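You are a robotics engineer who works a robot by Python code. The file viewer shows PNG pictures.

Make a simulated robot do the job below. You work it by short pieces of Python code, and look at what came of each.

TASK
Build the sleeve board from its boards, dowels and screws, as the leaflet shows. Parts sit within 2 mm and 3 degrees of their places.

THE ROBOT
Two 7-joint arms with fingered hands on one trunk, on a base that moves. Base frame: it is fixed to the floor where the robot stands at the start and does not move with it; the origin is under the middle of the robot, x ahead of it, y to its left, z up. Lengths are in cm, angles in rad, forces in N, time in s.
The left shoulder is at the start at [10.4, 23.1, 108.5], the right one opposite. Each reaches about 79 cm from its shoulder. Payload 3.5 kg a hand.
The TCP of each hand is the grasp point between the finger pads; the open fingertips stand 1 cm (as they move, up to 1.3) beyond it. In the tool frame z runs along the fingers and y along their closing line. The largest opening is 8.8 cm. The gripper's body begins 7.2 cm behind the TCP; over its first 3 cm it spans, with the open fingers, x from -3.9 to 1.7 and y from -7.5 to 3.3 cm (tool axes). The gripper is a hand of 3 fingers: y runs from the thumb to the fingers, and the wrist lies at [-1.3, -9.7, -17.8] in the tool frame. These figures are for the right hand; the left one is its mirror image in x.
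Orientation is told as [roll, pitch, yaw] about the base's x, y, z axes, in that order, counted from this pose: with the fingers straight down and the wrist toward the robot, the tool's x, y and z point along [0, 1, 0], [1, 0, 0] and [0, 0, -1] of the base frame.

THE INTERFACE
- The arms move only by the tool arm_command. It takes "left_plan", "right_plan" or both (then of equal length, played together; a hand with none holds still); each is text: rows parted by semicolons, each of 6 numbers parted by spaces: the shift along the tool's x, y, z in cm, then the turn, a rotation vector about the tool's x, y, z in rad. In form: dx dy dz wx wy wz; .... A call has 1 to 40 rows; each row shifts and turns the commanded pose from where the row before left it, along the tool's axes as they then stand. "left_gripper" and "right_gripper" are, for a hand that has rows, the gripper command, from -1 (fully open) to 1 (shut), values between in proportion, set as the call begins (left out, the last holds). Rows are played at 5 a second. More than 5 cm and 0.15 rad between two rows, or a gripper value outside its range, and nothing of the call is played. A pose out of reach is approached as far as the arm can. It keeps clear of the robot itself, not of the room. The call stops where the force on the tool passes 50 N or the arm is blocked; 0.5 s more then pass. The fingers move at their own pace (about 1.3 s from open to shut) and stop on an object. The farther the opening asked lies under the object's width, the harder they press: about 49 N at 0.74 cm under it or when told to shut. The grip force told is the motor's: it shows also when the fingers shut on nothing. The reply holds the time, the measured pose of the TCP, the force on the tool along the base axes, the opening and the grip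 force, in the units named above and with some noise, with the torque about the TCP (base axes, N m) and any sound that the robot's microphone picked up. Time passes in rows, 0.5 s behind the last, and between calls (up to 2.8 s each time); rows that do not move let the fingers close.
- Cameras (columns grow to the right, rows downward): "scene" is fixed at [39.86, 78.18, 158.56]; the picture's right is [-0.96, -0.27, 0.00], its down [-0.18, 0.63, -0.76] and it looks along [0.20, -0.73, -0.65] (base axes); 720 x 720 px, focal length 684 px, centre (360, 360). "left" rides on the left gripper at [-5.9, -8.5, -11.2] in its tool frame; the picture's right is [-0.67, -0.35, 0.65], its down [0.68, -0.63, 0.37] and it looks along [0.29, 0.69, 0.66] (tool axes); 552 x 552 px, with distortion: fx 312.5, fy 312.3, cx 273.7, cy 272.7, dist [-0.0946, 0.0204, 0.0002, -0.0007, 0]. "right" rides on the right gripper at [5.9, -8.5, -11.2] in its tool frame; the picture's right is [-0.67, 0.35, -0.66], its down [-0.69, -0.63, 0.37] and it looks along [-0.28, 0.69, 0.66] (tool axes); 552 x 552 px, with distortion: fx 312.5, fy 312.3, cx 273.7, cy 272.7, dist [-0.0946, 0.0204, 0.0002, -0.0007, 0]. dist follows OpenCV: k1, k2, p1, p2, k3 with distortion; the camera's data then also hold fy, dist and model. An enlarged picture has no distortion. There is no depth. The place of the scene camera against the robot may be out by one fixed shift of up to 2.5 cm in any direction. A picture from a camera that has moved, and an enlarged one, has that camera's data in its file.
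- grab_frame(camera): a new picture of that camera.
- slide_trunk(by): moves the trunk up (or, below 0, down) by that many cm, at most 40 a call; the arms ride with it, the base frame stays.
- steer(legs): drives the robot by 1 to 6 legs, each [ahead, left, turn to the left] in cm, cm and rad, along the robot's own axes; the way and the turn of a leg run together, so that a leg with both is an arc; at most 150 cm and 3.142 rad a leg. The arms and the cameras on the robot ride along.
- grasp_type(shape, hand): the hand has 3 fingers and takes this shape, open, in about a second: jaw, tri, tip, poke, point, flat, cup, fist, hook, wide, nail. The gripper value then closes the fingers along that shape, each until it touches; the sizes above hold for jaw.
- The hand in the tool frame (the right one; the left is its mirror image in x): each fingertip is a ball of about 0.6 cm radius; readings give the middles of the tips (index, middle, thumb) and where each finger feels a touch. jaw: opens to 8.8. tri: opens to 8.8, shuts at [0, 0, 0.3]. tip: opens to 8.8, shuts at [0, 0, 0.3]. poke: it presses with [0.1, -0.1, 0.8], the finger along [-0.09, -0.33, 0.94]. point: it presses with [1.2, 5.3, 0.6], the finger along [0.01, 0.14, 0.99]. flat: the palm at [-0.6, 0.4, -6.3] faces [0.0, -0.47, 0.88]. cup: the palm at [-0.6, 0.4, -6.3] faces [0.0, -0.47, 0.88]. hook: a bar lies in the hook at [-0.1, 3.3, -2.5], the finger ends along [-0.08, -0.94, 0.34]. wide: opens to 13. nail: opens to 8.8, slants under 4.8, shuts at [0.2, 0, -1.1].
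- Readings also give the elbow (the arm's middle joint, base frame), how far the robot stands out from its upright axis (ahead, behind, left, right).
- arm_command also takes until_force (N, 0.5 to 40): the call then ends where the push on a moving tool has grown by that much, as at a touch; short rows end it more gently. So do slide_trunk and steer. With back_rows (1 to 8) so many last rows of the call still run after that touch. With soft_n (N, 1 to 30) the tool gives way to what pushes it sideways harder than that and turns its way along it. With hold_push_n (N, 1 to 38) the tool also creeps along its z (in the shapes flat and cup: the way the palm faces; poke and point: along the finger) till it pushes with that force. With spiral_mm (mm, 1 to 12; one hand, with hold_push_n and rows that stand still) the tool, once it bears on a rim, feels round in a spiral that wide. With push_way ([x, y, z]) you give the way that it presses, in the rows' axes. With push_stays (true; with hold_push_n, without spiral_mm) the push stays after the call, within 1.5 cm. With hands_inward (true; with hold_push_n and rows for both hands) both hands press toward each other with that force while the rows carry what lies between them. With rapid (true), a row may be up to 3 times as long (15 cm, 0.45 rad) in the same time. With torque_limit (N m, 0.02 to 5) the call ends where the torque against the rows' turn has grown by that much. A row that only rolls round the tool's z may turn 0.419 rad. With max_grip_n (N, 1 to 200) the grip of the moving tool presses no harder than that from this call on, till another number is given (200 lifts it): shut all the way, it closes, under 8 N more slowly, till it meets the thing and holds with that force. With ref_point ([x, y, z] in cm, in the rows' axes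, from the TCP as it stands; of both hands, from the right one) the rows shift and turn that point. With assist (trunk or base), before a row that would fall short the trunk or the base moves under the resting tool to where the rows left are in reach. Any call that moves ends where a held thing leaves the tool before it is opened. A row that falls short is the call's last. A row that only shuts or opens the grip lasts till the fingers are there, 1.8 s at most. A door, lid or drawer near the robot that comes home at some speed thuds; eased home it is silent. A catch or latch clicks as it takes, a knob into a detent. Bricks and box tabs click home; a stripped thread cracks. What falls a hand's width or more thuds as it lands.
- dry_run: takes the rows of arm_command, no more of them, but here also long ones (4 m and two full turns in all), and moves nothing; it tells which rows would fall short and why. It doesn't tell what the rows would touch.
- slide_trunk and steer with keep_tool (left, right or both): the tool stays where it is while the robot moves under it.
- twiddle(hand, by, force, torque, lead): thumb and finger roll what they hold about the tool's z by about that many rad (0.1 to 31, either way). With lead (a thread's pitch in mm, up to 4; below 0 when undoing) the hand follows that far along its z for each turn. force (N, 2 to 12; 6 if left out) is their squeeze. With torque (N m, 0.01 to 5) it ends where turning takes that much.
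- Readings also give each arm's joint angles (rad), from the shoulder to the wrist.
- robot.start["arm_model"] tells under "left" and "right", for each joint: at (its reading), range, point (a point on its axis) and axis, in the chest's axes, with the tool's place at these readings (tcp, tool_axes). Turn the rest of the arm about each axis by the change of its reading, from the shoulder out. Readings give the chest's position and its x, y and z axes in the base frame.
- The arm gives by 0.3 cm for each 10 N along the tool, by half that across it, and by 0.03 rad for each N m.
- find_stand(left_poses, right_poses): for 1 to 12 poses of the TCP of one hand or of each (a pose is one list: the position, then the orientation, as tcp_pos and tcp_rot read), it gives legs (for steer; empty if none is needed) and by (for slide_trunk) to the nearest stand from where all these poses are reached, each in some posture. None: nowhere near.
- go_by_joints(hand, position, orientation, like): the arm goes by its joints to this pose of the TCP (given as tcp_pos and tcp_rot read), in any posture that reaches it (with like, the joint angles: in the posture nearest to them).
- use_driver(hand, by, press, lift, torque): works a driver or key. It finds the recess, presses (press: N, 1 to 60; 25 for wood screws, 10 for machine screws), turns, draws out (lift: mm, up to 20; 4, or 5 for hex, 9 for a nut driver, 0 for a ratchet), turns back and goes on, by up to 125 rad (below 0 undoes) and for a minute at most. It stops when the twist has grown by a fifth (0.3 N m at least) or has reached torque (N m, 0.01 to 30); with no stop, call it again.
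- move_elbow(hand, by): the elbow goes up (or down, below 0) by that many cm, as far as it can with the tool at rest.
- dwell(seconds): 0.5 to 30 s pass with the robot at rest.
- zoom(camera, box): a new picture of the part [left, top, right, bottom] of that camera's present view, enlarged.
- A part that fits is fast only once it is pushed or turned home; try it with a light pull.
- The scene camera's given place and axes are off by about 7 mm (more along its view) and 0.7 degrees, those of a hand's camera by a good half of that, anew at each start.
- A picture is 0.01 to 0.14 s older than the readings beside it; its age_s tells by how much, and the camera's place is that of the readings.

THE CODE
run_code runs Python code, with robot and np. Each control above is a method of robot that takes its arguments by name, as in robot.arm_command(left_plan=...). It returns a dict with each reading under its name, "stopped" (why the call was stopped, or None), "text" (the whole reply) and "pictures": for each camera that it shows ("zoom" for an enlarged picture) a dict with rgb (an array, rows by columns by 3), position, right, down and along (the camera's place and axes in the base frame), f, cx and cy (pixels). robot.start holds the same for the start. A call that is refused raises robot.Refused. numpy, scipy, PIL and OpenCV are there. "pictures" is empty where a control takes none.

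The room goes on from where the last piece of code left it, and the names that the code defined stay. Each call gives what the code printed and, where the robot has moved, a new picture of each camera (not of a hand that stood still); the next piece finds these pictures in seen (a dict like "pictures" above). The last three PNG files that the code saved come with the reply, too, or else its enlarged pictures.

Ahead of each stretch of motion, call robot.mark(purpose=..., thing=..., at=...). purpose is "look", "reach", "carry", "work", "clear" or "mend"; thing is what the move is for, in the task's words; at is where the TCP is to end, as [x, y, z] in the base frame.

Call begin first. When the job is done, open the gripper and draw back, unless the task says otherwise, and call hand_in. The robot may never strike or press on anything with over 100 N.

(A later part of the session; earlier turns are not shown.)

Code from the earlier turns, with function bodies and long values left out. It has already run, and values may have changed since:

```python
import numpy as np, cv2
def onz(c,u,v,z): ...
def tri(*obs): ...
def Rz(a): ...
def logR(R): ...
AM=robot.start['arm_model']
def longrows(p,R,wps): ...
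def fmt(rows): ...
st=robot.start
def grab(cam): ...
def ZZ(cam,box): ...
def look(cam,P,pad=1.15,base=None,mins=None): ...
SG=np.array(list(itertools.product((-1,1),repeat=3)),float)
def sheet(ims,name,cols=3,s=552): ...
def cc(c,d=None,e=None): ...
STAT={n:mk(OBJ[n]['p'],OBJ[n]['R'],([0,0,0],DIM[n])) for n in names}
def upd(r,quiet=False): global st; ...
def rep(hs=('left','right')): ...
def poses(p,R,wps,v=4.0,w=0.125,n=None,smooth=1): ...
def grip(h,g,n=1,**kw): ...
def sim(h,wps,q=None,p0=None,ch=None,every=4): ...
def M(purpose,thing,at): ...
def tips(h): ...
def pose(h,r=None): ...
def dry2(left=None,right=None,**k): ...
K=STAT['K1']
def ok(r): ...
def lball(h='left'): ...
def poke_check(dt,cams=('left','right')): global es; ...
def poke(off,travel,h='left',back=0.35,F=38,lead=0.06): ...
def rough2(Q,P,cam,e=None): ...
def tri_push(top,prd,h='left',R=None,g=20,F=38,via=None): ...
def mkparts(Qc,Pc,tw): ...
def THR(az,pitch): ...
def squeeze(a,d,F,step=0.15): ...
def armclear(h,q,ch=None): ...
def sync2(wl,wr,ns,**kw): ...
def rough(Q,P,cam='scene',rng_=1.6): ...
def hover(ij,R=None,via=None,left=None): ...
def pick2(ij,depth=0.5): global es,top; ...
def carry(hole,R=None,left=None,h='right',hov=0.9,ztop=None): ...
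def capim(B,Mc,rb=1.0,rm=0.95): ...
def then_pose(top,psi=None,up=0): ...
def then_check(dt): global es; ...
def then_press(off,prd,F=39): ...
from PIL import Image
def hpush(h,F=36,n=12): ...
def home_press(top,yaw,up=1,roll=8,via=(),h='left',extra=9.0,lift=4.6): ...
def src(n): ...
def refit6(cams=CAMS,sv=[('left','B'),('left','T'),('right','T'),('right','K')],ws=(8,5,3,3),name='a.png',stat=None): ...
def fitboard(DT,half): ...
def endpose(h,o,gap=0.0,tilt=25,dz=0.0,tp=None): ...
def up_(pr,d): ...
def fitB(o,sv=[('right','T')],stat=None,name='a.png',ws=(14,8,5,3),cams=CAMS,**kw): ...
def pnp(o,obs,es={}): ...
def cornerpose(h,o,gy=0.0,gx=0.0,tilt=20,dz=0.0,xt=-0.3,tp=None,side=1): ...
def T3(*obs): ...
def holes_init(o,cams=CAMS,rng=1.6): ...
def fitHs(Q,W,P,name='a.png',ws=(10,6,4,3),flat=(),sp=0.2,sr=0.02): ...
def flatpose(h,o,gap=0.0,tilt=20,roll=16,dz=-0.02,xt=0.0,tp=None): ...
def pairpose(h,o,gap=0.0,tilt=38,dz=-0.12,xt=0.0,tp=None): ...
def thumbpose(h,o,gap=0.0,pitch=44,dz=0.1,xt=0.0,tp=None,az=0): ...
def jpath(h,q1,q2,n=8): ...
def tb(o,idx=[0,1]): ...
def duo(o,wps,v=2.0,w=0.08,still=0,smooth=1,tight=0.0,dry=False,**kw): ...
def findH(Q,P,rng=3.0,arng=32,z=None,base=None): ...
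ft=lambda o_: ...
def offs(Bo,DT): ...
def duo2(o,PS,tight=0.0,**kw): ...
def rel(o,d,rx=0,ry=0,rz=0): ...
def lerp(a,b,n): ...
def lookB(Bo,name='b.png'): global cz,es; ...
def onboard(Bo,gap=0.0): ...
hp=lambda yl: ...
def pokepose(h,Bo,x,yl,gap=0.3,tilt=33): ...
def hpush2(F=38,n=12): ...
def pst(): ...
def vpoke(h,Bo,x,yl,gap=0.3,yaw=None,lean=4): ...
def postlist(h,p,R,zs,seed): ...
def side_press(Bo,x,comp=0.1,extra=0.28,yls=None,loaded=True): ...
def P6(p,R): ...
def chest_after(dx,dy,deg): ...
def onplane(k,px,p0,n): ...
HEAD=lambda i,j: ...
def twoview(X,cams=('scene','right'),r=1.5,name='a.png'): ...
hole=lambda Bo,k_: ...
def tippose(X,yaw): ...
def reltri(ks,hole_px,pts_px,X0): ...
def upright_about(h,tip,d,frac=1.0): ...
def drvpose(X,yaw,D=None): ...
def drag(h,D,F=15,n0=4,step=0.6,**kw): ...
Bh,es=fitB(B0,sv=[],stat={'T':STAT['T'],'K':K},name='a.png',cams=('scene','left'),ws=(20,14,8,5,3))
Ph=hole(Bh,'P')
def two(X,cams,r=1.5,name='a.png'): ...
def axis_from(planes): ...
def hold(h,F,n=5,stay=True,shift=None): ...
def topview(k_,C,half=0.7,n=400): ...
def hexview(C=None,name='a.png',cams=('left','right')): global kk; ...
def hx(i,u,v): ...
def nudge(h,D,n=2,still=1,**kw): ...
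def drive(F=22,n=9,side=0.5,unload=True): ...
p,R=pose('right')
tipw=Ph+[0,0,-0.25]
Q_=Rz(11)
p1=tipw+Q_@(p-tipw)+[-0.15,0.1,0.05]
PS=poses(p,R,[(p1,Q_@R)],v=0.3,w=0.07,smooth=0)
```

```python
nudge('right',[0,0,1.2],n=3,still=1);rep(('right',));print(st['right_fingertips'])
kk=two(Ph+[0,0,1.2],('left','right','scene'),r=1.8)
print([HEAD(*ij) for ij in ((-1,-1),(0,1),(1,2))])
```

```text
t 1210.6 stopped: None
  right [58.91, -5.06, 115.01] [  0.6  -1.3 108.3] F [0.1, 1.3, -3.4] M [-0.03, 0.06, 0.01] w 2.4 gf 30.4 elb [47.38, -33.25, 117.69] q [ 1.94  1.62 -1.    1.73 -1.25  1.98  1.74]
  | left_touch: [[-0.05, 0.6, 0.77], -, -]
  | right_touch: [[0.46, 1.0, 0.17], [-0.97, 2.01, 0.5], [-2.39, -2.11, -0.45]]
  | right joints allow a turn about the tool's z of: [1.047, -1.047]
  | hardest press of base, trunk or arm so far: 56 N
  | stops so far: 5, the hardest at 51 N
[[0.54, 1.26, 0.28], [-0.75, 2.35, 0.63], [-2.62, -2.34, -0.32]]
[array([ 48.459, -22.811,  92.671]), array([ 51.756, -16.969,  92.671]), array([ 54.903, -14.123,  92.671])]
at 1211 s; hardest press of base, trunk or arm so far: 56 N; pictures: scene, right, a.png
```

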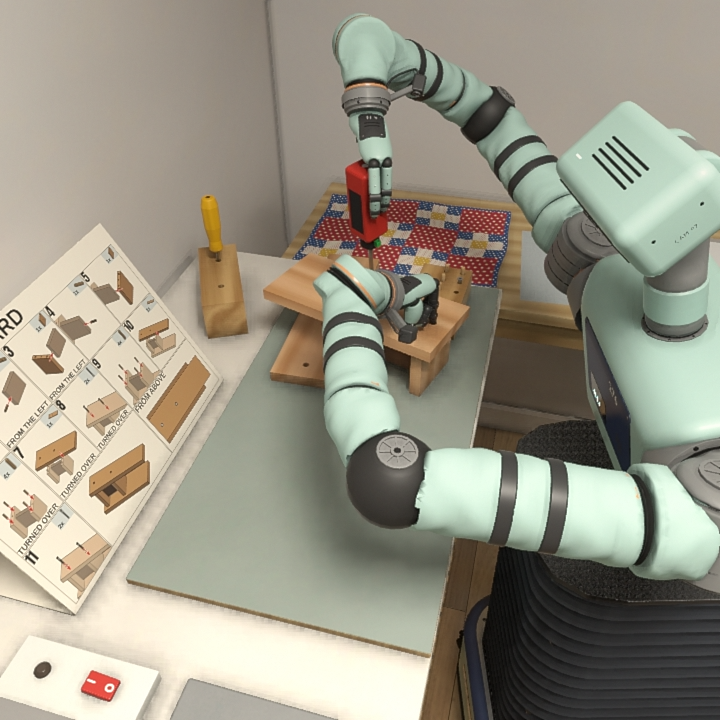

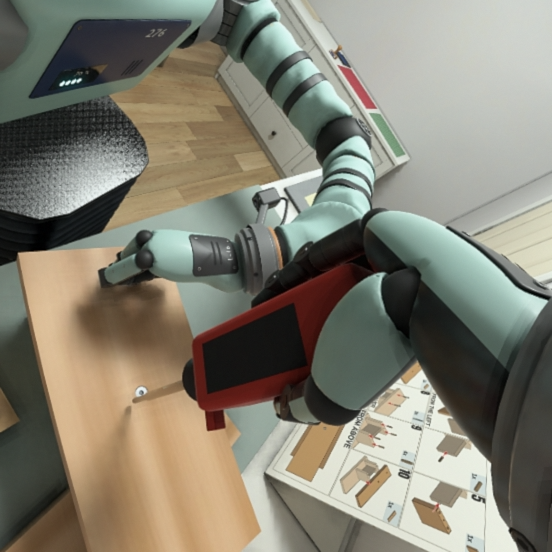

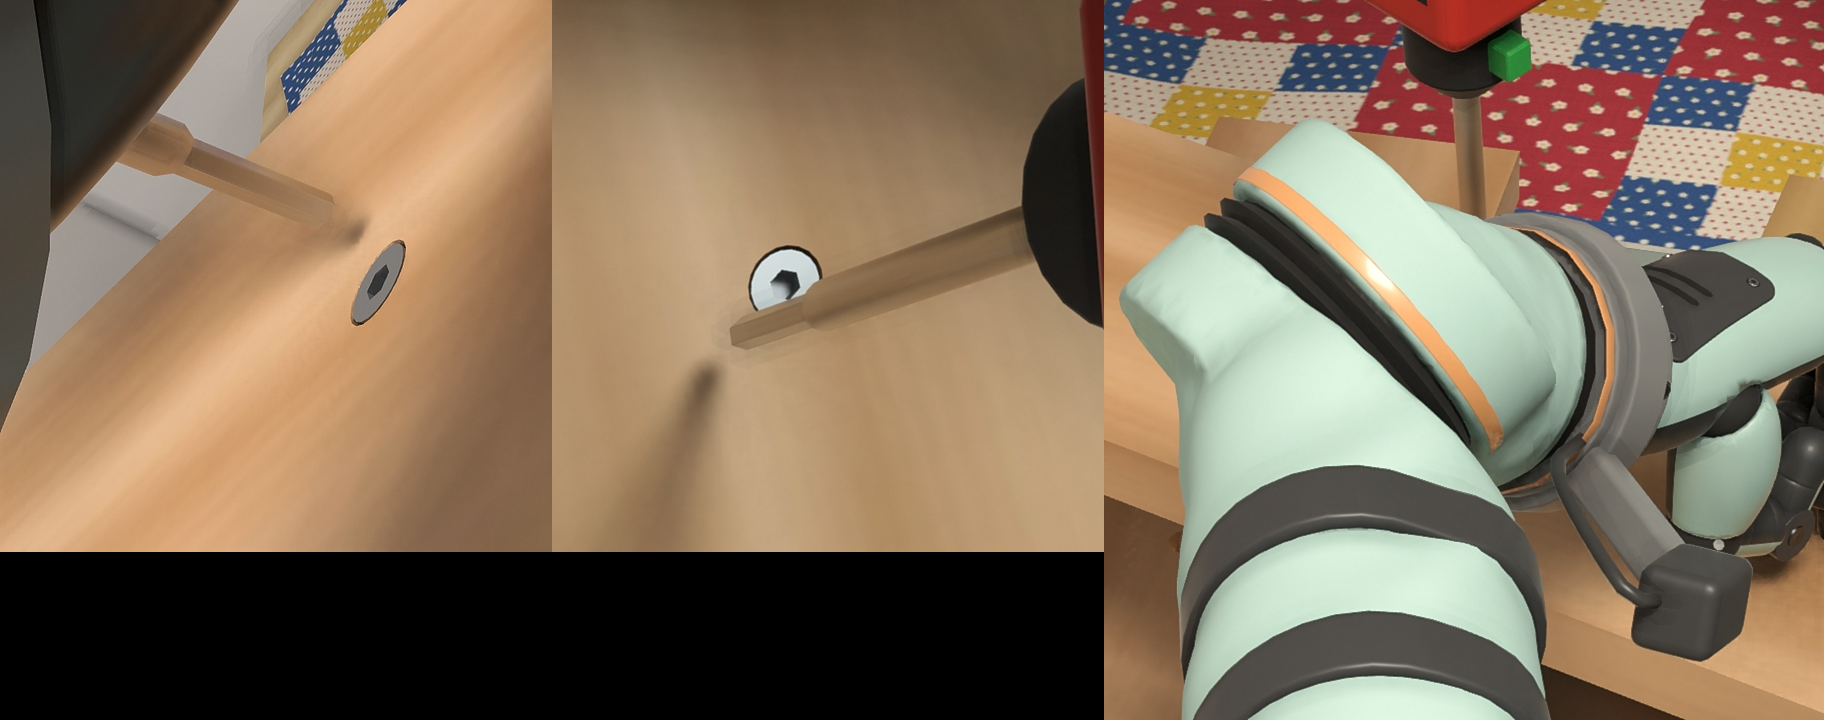

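```python
X0=tri((kk[0],378,282),(kk[1],234,283));print(X0,Ph);X0=X0[0]
o=reltri(kk[:2],[(378,282),(234,283)],[[(326,209),(188,335)]],X0)
d=axis_from([(kk[0],(326,209),(135,136)),(kk[1],(188,335),(475,232)),(kk[2],(361,98),(368,210))])
p,R=pose('right');DRV=dict(t=R.T@(X0+o[0]-p),a=R.T@d);print(DRV,R.T@(X0+o[0]-p)-R.T@d*16.3)
T_=X0+o[0]
k_=cc(look('right',T_+SG*0.3,1.0));Image.fromarray(np.hstack([topview(k_,T_,n=600),topview(cc(look('left',T_+SG*0.3,1.0)),T_,n=600)])).save('a.png')
```

```text
(array([59.926, -5.316, 97.949]), [0.062, 0.062]) [60.041 -5.099 97.993]
[ 0.066 -1.156  0.786] [0.006, 0.006]
axis [-0.027 -0.132 -0.991] lean [-1.6 -7.5] cond [1.62 0.61 0.01]
{'t': array([-0.745, -2.054, 16.226]), 'a': array([ 0.058, -0.139,  0.989])} [-1.683  0.214  0.112]
at 1211 s; hardest press of base, trunk or arm so far: 56 N; pictures: a.png
```

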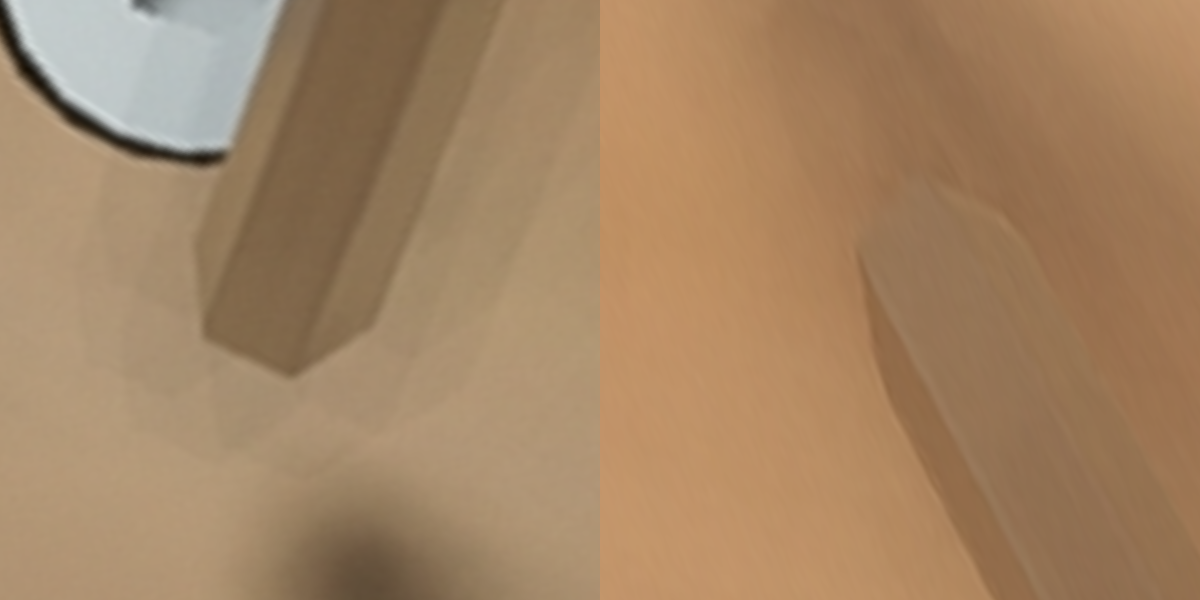

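```python
a_=DRV['t']-np.array([-1.5,0.05,0]);DRV['a']=a_/np.linalg.norm(a_);HEXB=34.5-108.3
H1=HEAD(-1,-1)
k_=cc(look('scene',H1+SG*0.5,1.0));Image.fromarray(np.hstack([topview(k_,H1,n=720,half=0.8),k_['rgb']])).save('a.png')
```

```text
at 1211 s; hardest press of base, trunk or arm so far: 56 N; pictures: a.png
```

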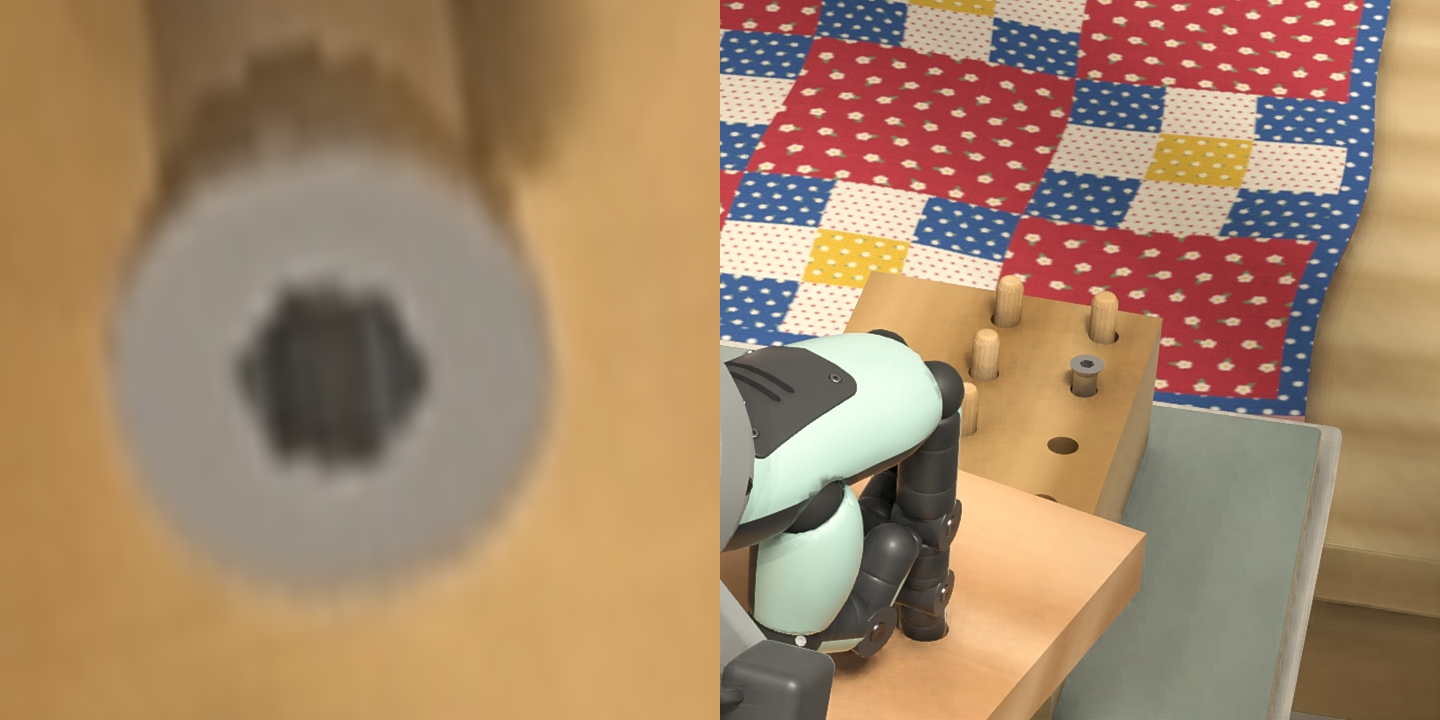

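```python
H1=HEAD(-1,-1)+[-0.06,-0.035,-0.04]
pr,Rr=pose('right');pl,Rl=pose('left');yb=np.degrees(logR(Bh['R']))[2]
wr=[(pr+[0,-1,1.2],Rr),drvpose([51,-18.5,99.5],80),drvpose(H1+[0,0,2.2],72.8),drvpose(H1+[0,0,0.9],72.8)]
Pn=vpoke('left',Bh,0.0,1.3,gap=0.0,yaw=-102-yb,lean=2)
wl=[(pl+[0.3,0,2.6],Rl),(Pn[0]+[0,0,2.6],Pn[1]),(Pn[0]+[0,0,1.35],Pn[1])]
q_=sim('right',wr);q2=sim('left',wl,every=2)
def pairplan(wl,wr,dl=0,dr=0,v=3.2,w=0.11,still=0):
    PS={h:[pose(h)]*d_+poses(*pose(h),x,v=v,w=w) for h,x,d_ in (('left',wl,dl),('right',wr,dr))};N=max(map(len,PS.values()))
    for h in PS: PS[h]+=[PS[h][-1]]*(N-len(PS[h])+still)
    a={h+'_plan':fmt(longrows(*pose(h),PS[h])) for h in PS};t=robot.dry_run(**a)['text'];print(N,t.split('\n')[0][:300]);return a,t.startswith('every')
a,good=pairplan(wl,wr,dl=5,still=1)
```

```text
0 [ 57.7  -7.6 116.2] q [ 1.94  1.71 -0.99  1.74 -1.24  2.    1.73] elb [ 45. -35. 118.] wr [ 62. -17. 134.] err 0.000
4 [ 49.3 -18.7 115.4] q [ 1.91  2.38 -1.01  2.02 -1.03  1.85  1.83] elb [ 26. -40. 115.] wr [ 48. -30. 132.] err 0.000
6 [ 47.  -22.4 109.8] q [ 2.76  2.54 -1.57  2.16 -1.57  2.24  1.9 ] elb [ 29. -41. 103.] wr [ 44. -34. 126.] err 0.007
0 [ 51.2  -2.1 100.9] q [ 1.93  0.33 -1.19  1.38 -0.99  1.22  1.86] elb [ 46.  36. 110.] wr [ 60.  11. 114.] err 0.000
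2 [ 58.   -4.3 101.2] q [ 1.98  0.2  -1.2   1.04 -1.    1.28  1.8 ] elb [ 47.  32. 111.] wr [ 65.  10. 114.] err 0.000
3 [ 60.2  -5.  100.1] q [ 1.98  0.14 -1.22  0.91 -1.    1.29  1.76] elb [ 47.  30. 110.] wr [ 66.  10. 113.] err 0.000
12 every row is in reach
at 1211 s; hardest press of base, trunk or arm so far: 56 N; pictures: scene
```

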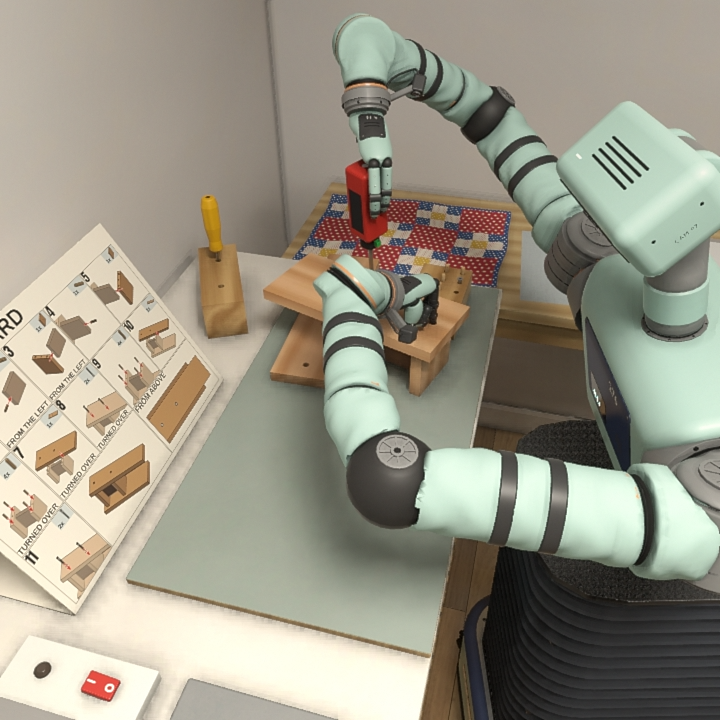

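```python
wr=[(pr+[0,-1,1.2],Rr),drvpose([51,-18.5,99.5],126),drvpose(H1+[0,0,2.2],132.8),drvpose(H1+[0,0,0.9],132.8)]
q_=sim('right',wr,every=2);print(np.array(AM['right']['range']).round(2).tolist())
a,good=pairplan(wl,wr,dl=5,still=1,v=2.6)
```

```text
0 [ 57.7  -7.8 116.2] q [ 1.94  1.68 -1.    1.7  -1.25  2.08  1.6 ] elb [ 46. -34. 118.] wr [ 63. -17. 134.] err 0.000
2 [ 53.5 -13.9 116. ] q [ 1.89  1.9  -1.    1.76 -1.19  2.26  1.27] elb [ 40. -38. 117.] wr [ 60. -23. 133.] err 0.000
4 [ 49.5 -19.9 115.3] q [ 1.84  2.1  -1.04  1.79 -1.29  2.56  0.81] elb [ 35. -39. 117.] wr [ 57. -29. 132.] err 0.000
6 [ 47.3 -23.9 109.8] q [ 1.76  2.27 -1.18  1.89 -1.42  2.65  0.39] elb [ 30. -40. 117.] wr [ 56. -32. 126.] err 0.000
[[-1.15, 2.97], [-0.4, 2.57], [-2.57, 2.57], [0.03, 2.51], [-2.86, 2.86], [-2.86, 2.86], [-3.0, 3.0]]
13 every row is in reach
at 1211 s; hardest press of base, trunk or arm so far: 56 N; pictures: scene
```

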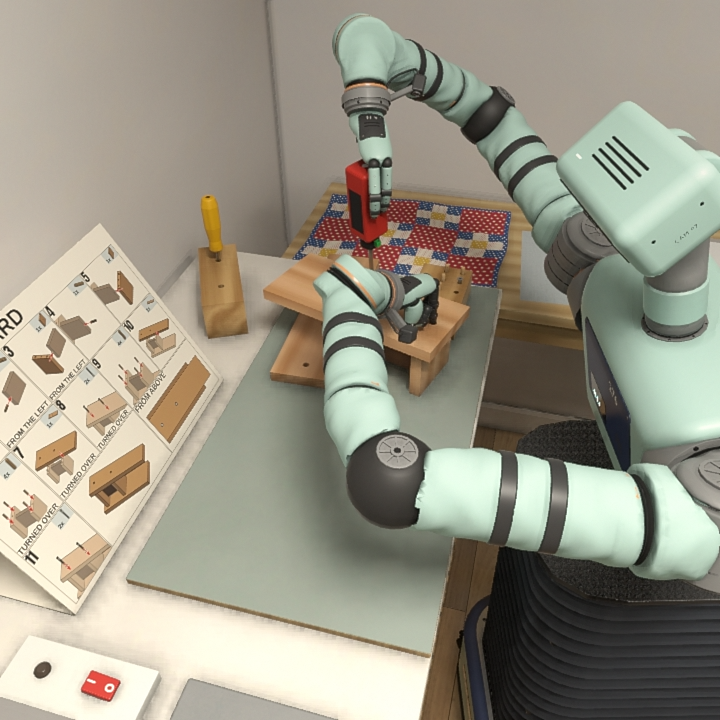

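```python
M('reach','screw',wr[-1][0])
ok(upd(robot.arm_command(**a)));print(st['right_fingertips'],tips('left')[0],Ph)
hold('left',20,5)
hexview(H1+[0,0,0.2],cams=('scene','right'))
```

```text
t 1213.4 stopped: stopped in row 12 (left hand): the force on the tool passed its limit at 54 N (the readings are from after the stop); the commanded pose is now the measured one
  left [57.71, -4.52, 101.52] [  -7.   -21.8 -103.9] F [-0.7, -0.2, -0.1] M [-0.01, -0.01, 0.04] w 0.0 gf 0.0 elb [46.98, 32.69, 111.07] q [ 1.98  0.22 -1.2   1.09 -0.98  1.27  1.83]
  right [47.95, -23.22, 110.95] [ -2.8  -7.7 132.4] F [-0.6, 0.2, -3.1] M [-0.04, 0.0, -0.02] w 2.36 gf 29.8 elb [30.41, -40.27, 116.86] q [ 1.79  2.25 -1.15  1.89 -1.39  2.66  0.46]
  | right_touch: [[0.46, 0.8, 0.25], [-1.01, 2.0, 0.48], [-2.55, -2.13, -0.55]]
  | left joints allow a turn about the tool's z of: [0.349, -0.698]
  | right joints allow a turn about the tool's z of: [2.094, -0.175]
  | hardest press of base, trunk or arm so far: 56 N
  | stops so far: 6, the hardest at 54 N
  | stopped in row 12 (left hand): the force on the tool passed its limit at 54 N (the readings are from after the stop); the commanded pose is now the measured one
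[[0.47, 1.01, 0.17], [-0.8, 2.25, 0.45], [-2.72, -2.44, -0.47]] [ 57.481  -4.4   101.323] [60.041 -5.099 97.993]
t 1214.9 stopped: None
  left [57.68, -4.36, 98.67] [  -6.8  -21.8 -104. ] F [0.4, 1.4, 3.6] M [-0.01, 0.01, -0.02] w 0.0 gf 0.0 elb [47.04, 33.13, 109.57] q [ 1.93  0.21 -1.22  1.1  -0.99  1.23  1.81]
  | left_touch: [[0.0, -0.21, 0.59], -, -]
  | right_touch: [[0.4, 0.83, 0.23], [-0.98, 1.96, 0.46], [-2.58, -2.04, -0.56]]
  | left joints allow a turn about the tool's z of: [0.349, -0.698]
  | hardest press of base, trunk or arm so far: 56 N
  | stops so far: 6, the hardest at 54 N
at 1215 s; hardest force stop 54 N; hardest press of base, trunk or arm so far: 56 N; pictures: scene, right, left, a.png
```

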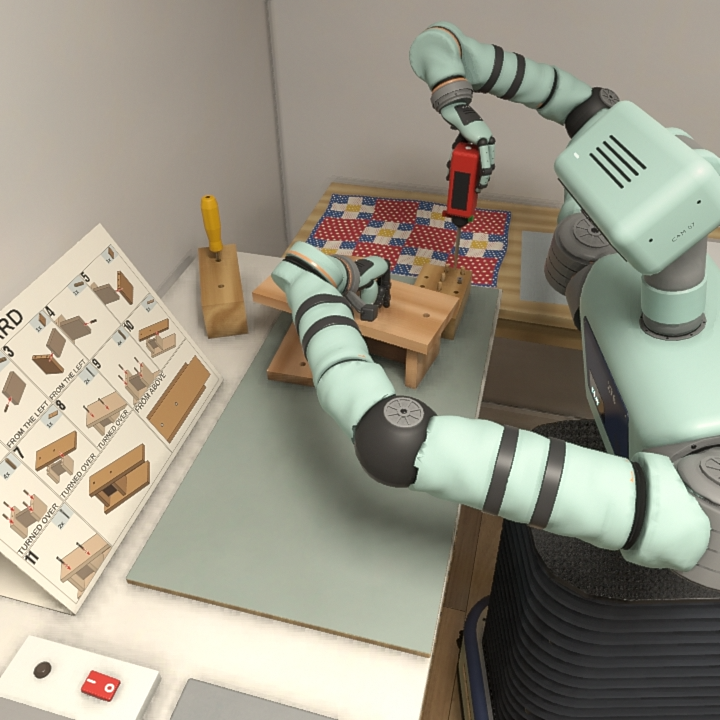

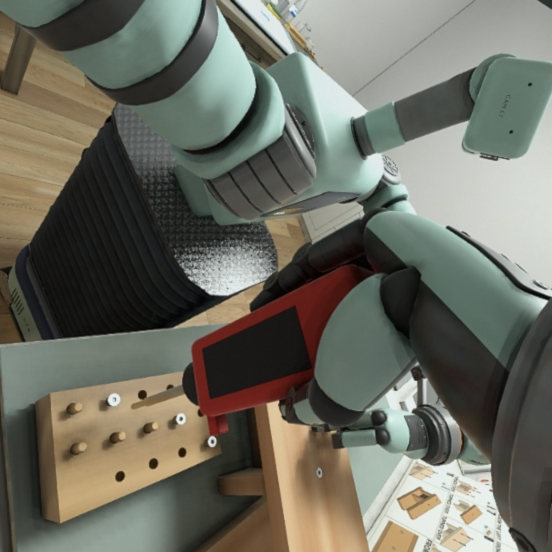

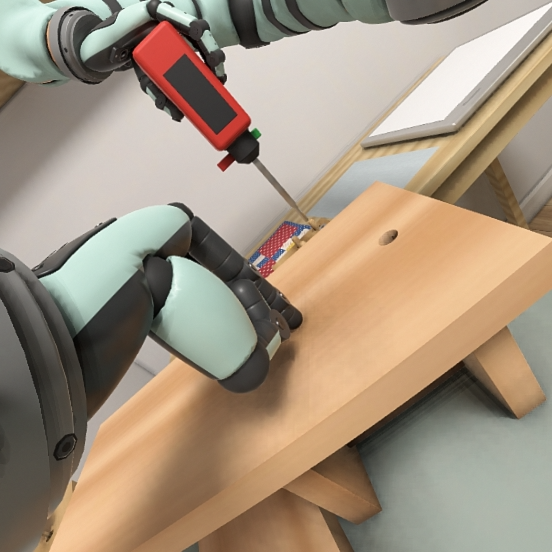

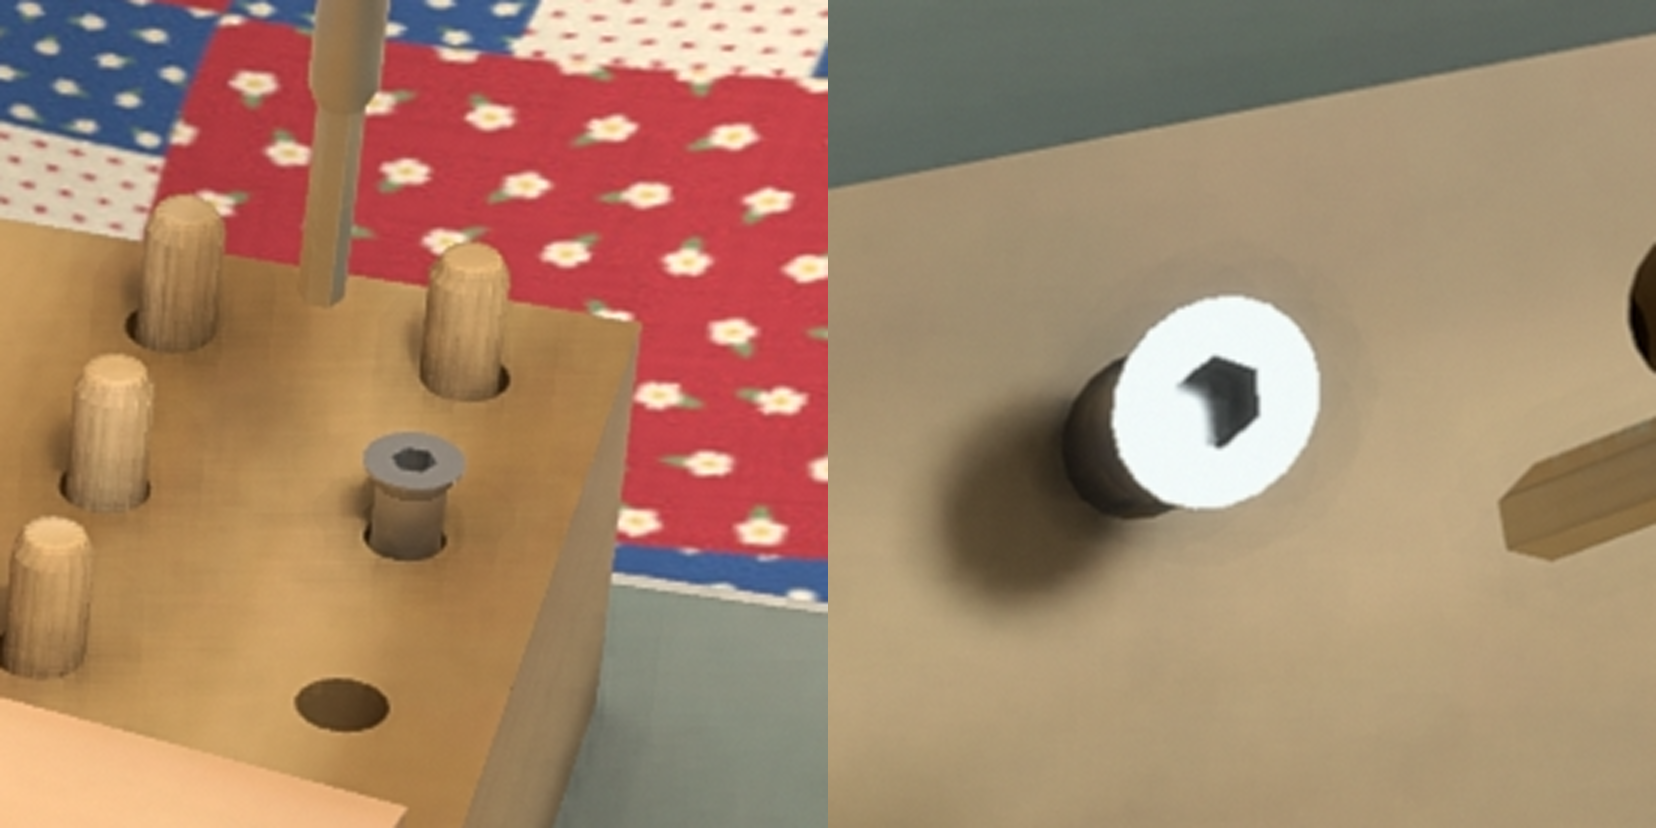

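```python
s0=grab('scene');k_=cc(s0);sQ=onz(k_,427,316,98.0);k2=cc(grab('right'));sP=onz(k2,319,472,98.0);print(sP,sQ,np.linalg.norm(sP-sQ))
dv=(sQ-sP);th=np.degrees(np.arctan2(-dv[0],dv[1]));print(th)
R_=Rz(th);B0=dict(Bh,R=R_,p=np.array([*((sP+sQ)/2)[:2],97.08])-R_@np.array([0,15-8.3,0]))
Bh,es=fitB(B0,sv=[],stat={'T':STAT['T'],'K':K},name='a.png')
Ph=hole(Bh,'P');Qh=hole(Bh,'Q');print(Ph,Qh)
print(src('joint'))
c1=look('scene',np.array([60,-2,92])+SG*11,1.0,base=s0);c2=ZZ('left',[270,290,552,552]);c3=ZZ('right',[130,380,330,552])
sheet([c1['rgb'],c2['rgb'],c3['rgb']],'b.png',3,630)
```

```text
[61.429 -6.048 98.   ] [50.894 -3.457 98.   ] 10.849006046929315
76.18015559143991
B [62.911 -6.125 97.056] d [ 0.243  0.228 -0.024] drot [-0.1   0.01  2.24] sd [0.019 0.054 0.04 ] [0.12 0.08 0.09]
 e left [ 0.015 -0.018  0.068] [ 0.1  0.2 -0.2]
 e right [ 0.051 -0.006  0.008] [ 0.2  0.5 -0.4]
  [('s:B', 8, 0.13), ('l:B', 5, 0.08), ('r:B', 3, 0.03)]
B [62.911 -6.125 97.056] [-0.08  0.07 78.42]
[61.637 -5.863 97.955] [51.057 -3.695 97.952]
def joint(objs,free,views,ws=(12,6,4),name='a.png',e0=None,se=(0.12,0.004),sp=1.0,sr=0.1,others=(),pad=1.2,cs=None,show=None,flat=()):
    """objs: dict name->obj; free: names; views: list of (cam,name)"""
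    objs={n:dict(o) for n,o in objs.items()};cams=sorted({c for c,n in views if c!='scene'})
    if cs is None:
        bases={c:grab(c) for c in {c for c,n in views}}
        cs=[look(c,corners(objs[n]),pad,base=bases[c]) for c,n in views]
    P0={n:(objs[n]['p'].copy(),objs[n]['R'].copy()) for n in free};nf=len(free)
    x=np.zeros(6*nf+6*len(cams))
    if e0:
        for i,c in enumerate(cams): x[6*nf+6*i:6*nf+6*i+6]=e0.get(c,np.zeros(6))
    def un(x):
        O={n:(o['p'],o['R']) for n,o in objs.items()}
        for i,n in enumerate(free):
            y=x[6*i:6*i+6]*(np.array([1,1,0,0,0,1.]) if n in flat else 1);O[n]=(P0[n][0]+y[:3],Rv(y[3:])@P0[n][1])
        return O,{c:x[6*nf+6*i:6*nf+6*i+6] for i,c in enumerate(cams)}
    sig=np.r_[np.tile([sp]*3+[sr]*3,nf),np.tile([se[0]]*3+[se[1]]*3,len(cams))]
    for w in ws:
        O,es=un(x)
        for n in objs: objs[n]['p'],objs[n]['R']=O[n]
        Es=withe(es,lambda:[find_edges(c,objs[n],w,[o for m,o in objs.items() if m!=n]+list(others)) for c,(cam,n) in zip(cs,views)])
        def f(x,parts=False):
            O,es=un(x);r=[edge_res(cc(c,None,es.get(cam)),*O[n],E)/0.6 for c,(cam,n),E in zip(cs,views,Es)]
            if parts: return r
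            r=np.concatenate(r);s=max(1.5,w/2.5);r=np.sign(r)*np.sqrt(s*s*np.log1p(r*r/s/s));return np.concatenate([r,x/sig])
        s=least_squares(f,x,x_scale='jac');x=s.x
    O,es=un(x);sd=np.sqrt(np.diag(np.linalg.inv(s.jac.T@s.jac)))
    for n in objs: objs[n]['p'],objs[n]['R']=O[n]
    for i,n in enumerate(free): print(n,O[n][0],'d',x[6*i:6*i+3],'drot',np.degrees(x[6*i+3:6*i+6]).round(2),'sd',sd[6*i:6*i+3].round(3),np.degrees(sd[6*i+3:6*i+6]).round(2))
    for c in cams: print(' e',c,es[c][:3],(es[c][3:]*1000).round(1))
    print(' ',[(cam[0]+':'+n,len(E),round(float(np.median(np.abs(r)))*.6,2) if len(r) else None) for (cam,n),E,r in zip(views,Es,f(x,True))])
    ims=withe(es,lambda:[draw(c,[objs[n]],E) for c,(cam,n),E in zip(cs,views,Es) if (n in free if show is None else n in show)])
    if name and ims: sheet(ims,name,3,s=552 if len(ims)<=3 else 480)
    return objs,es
at 1215 s; hardest press of base, trunk or arm so far: 56 N; pictures: a.png, b.png
```

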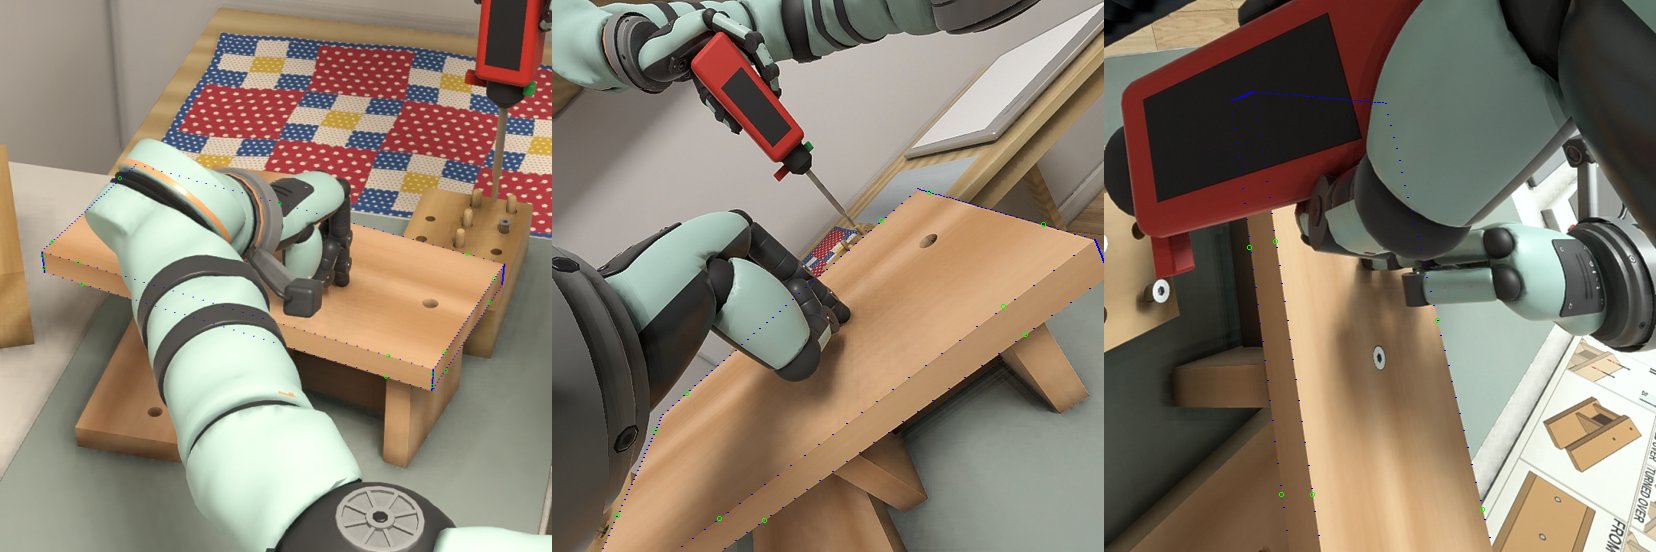

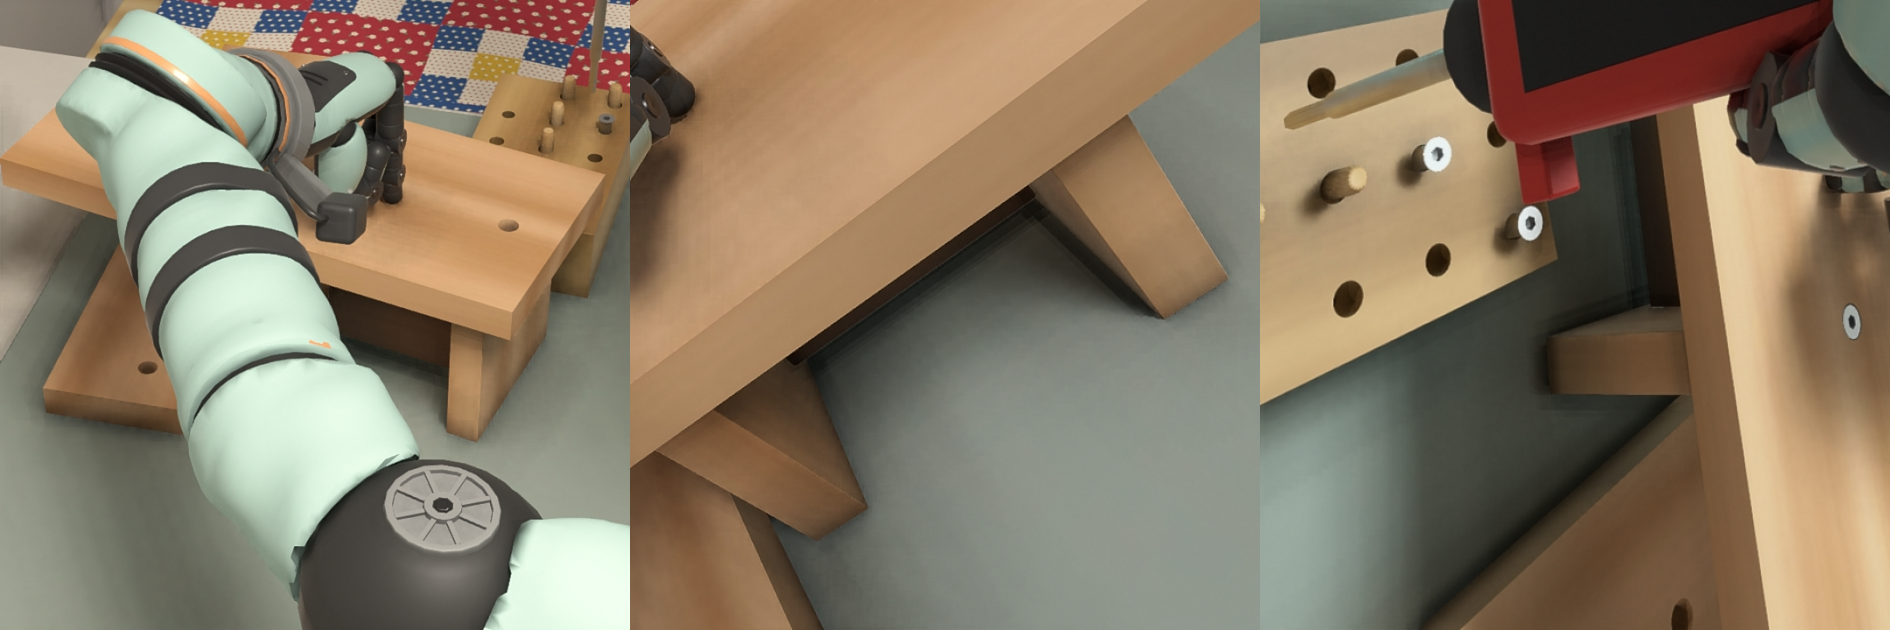

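```python
b=tips('left')[0];D=Ph-b;D[2]=0;D-=D/np.linalg.norm(D)*0.3
M('work','base board',pose('left')[0]+D)
print(dry2(left=[(pose('left')[0]+D,pose('left')[1])])[:100])
drag('left',D,4,n0=0,step=0.8);hold('left',20,4);print(tips('left')[0],Ph)
hexview(H1+[0.4,0,0.5],cams=('scene','right'))
```

```text
every row is in reach
left fingertips at the last pose, as now bent (base frame): [[61.2, -5.8, 98.3
t 1216.6 stopped: None
  left [61.44, -5.89, 98.65] [  -7.   -22.1 -104. ] F [-1.4, 2.1, 3.7] M [0.0, 0.0, -0.02] w 0.0 gf 0.1 elb [46.32, 27.06, 109.5] q [ 1.99  0.03 -1.23  0.69 -0.99  1.45  1.58]
  | left_touch: [[-0.24, 0.19, 0.77], -, -]
  | right_touch: [[0.4, 0.82, 0.22], [-0.87, 1.73, 0.5], [-2.67, -2.15, -0.52]]
  | left joints allow a turn about the tool's z of: [0.0, -0.873]
  | hardest press of base, trunk or arm so far: 56 N
  | stops so far: 6, the hardest at 54 N
t 1217.8 stopped: None
  left [61.32, -5.69, 98.67] [  -6.9  -22.3 -103.8] F [2.0, 4.0, 21.3] M [-0.03, 0.06, 0.03] w 0.0 gf 0.1 elb [46.31, 27.07, 109.44] q [ 1.99  0.03 -1.23  0.69 -0.99  1.45  1.57]
  | left_touch: [[-0.33, 0.33, 0.77], -, -]
  | right_touch: [[0.34, 0.87, 0.16], [-0.9, 1.8, 0.55], [-2.69, -2.06, -0.54]]
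  | left joints allow a turn about the tool's z of: [0.0, -0.873]
  | hardest press of base, trunk or arm so far: 56 N
  | stops so far: 6, the hardest at 54 N
[61.12  -5.728 98.489] [61.637 -5.863 97.955]
at 1218 s; hardest press of base, trunk or arm so far: 56 N; pictures: scene, left, a.png
```

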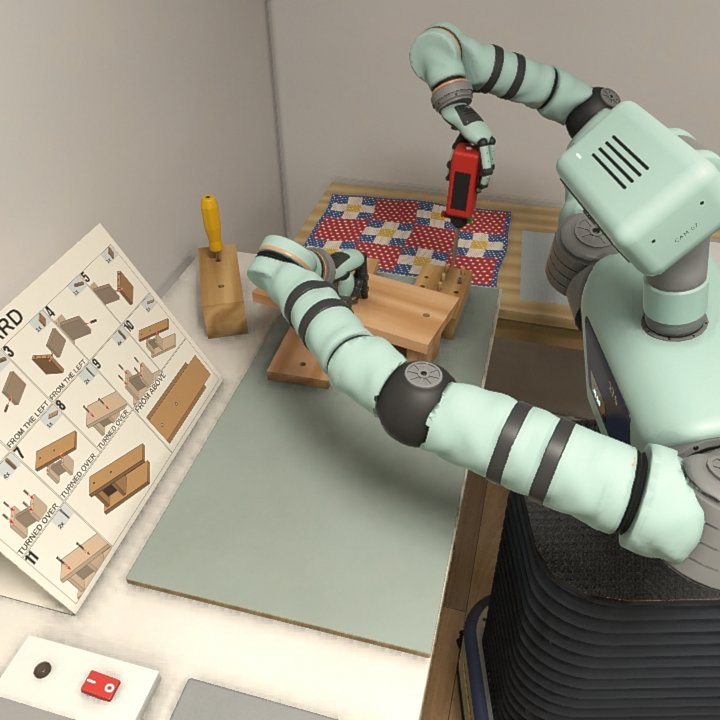

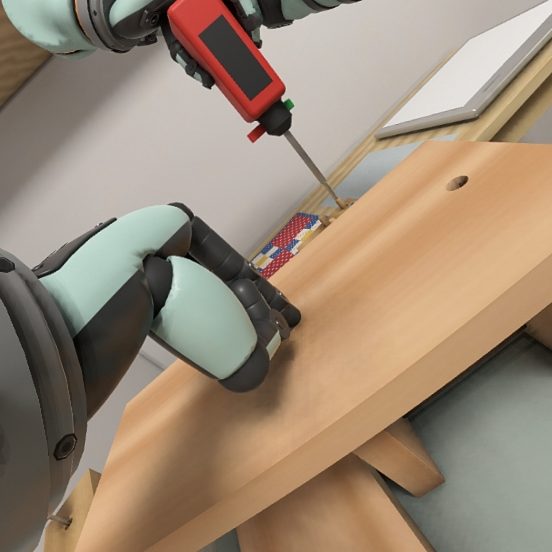

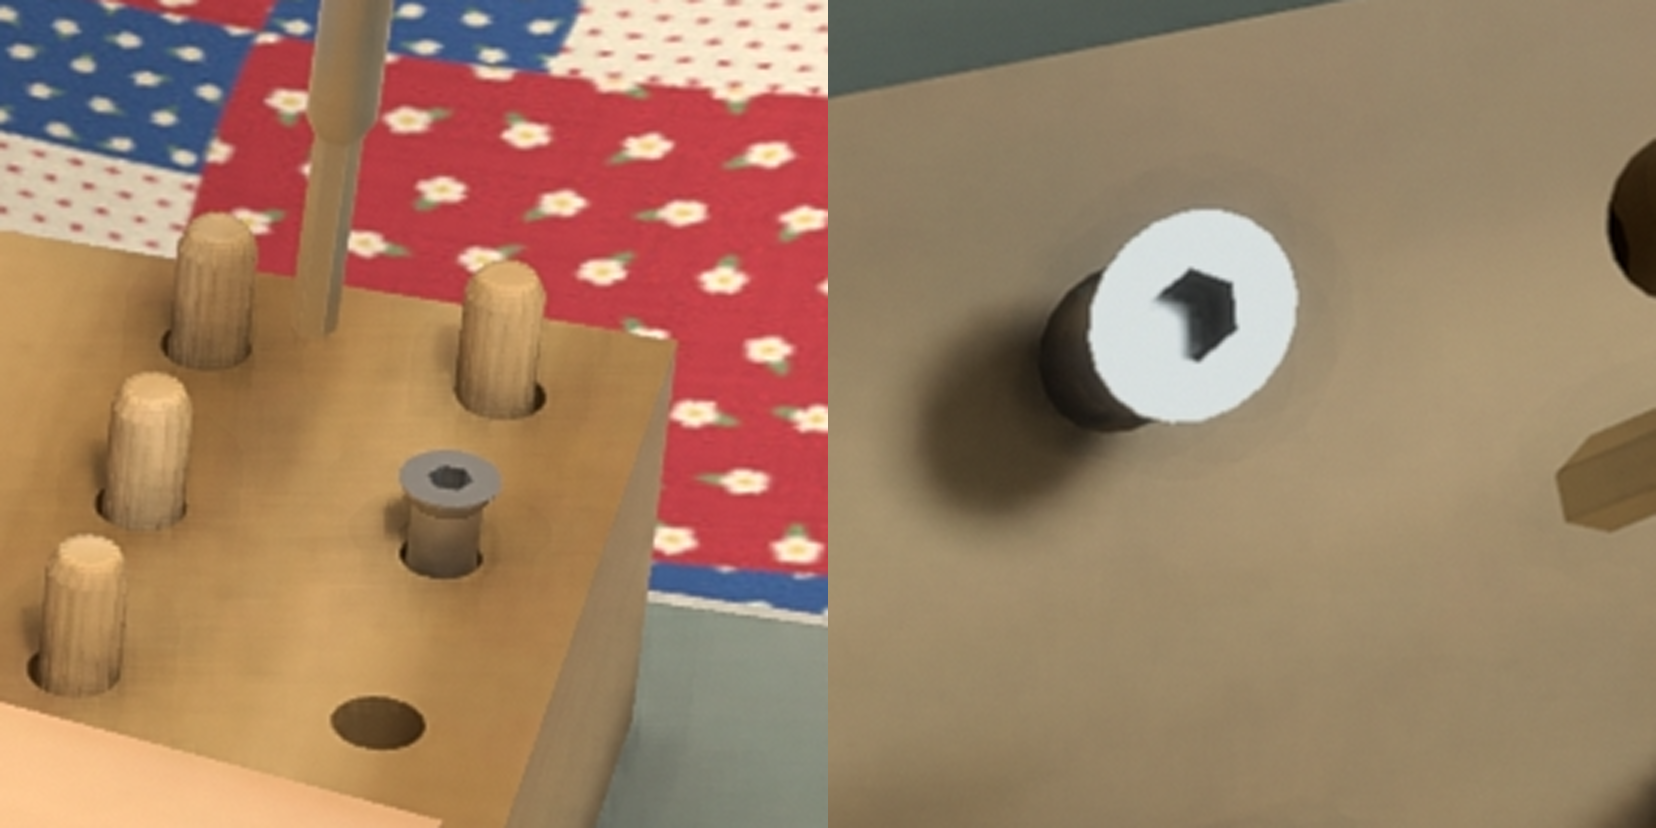

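```python
print(st['right_fingertips'])
grip('right',1,3,max_grip_n=12)
```

```text
[[0.53, 0.98, 0.31], [-0.68, 2.09, 0.43], [-3.03, -2.28, -0.67]]
t 1219.3 stopped: None
  right [47.86, -23.12, 110.99] [ -2.8  -7.7 132.4] F [-0.5, 0.0, -3.1] M [-0.05, 0.07, -0.01] w 2.64 gf 12.4 elb [30.65, -40.22, 116.77] q [ 1.79  2.25 -1.16  1.88 -1.39  2.65  0.46]
  | left_touch: [[-0.35, 0.43, 0.79], -, -]
  | right_touch: [[0.53, 1.17, 0.34], [-0.93, 1.79, 0.47], [-1.66, -2.57, 0.03]]
  | right joints allow a turn about the tool's z of: [2.094, -0.175]
  | hardest press of base, trunk or arm so far: 56 N
  | stops so far: 6, the hardest at 54 N
  tips [[0.56, 1.44, 0.35], [-0.68, 2.09, 0.43], [-1.91, -2.88, -0.2]]
at 1220 s; hardest press of base, trunk or arm so far: 56 N; pictures: scene, right
```

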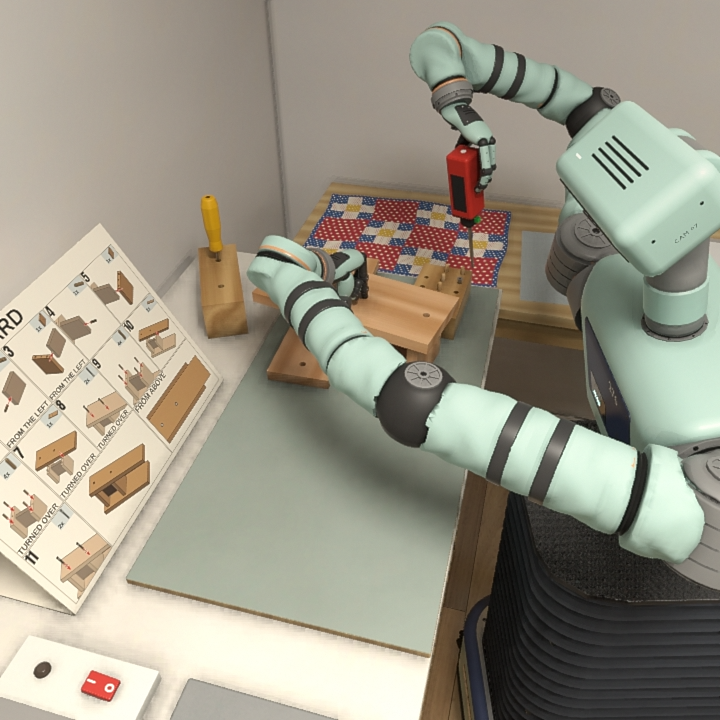

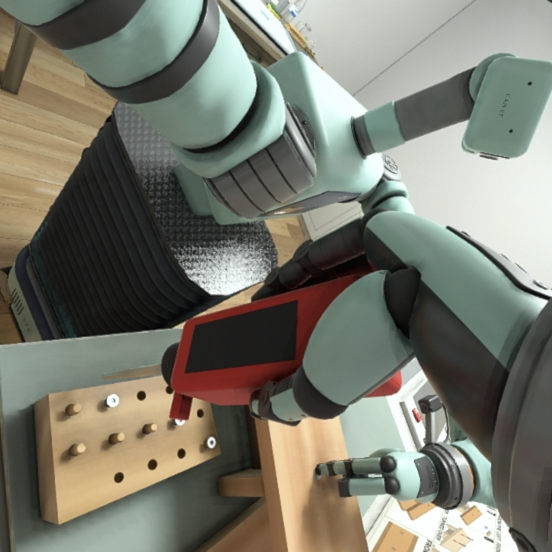

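```python
kk=two(np.array([46.5,-22.5,98]),('scene','right','left'),r=4.5)
```

```text
at 1220 s; hardest press of base, trunk or arm so far: 56 N; pictures: a.png
```

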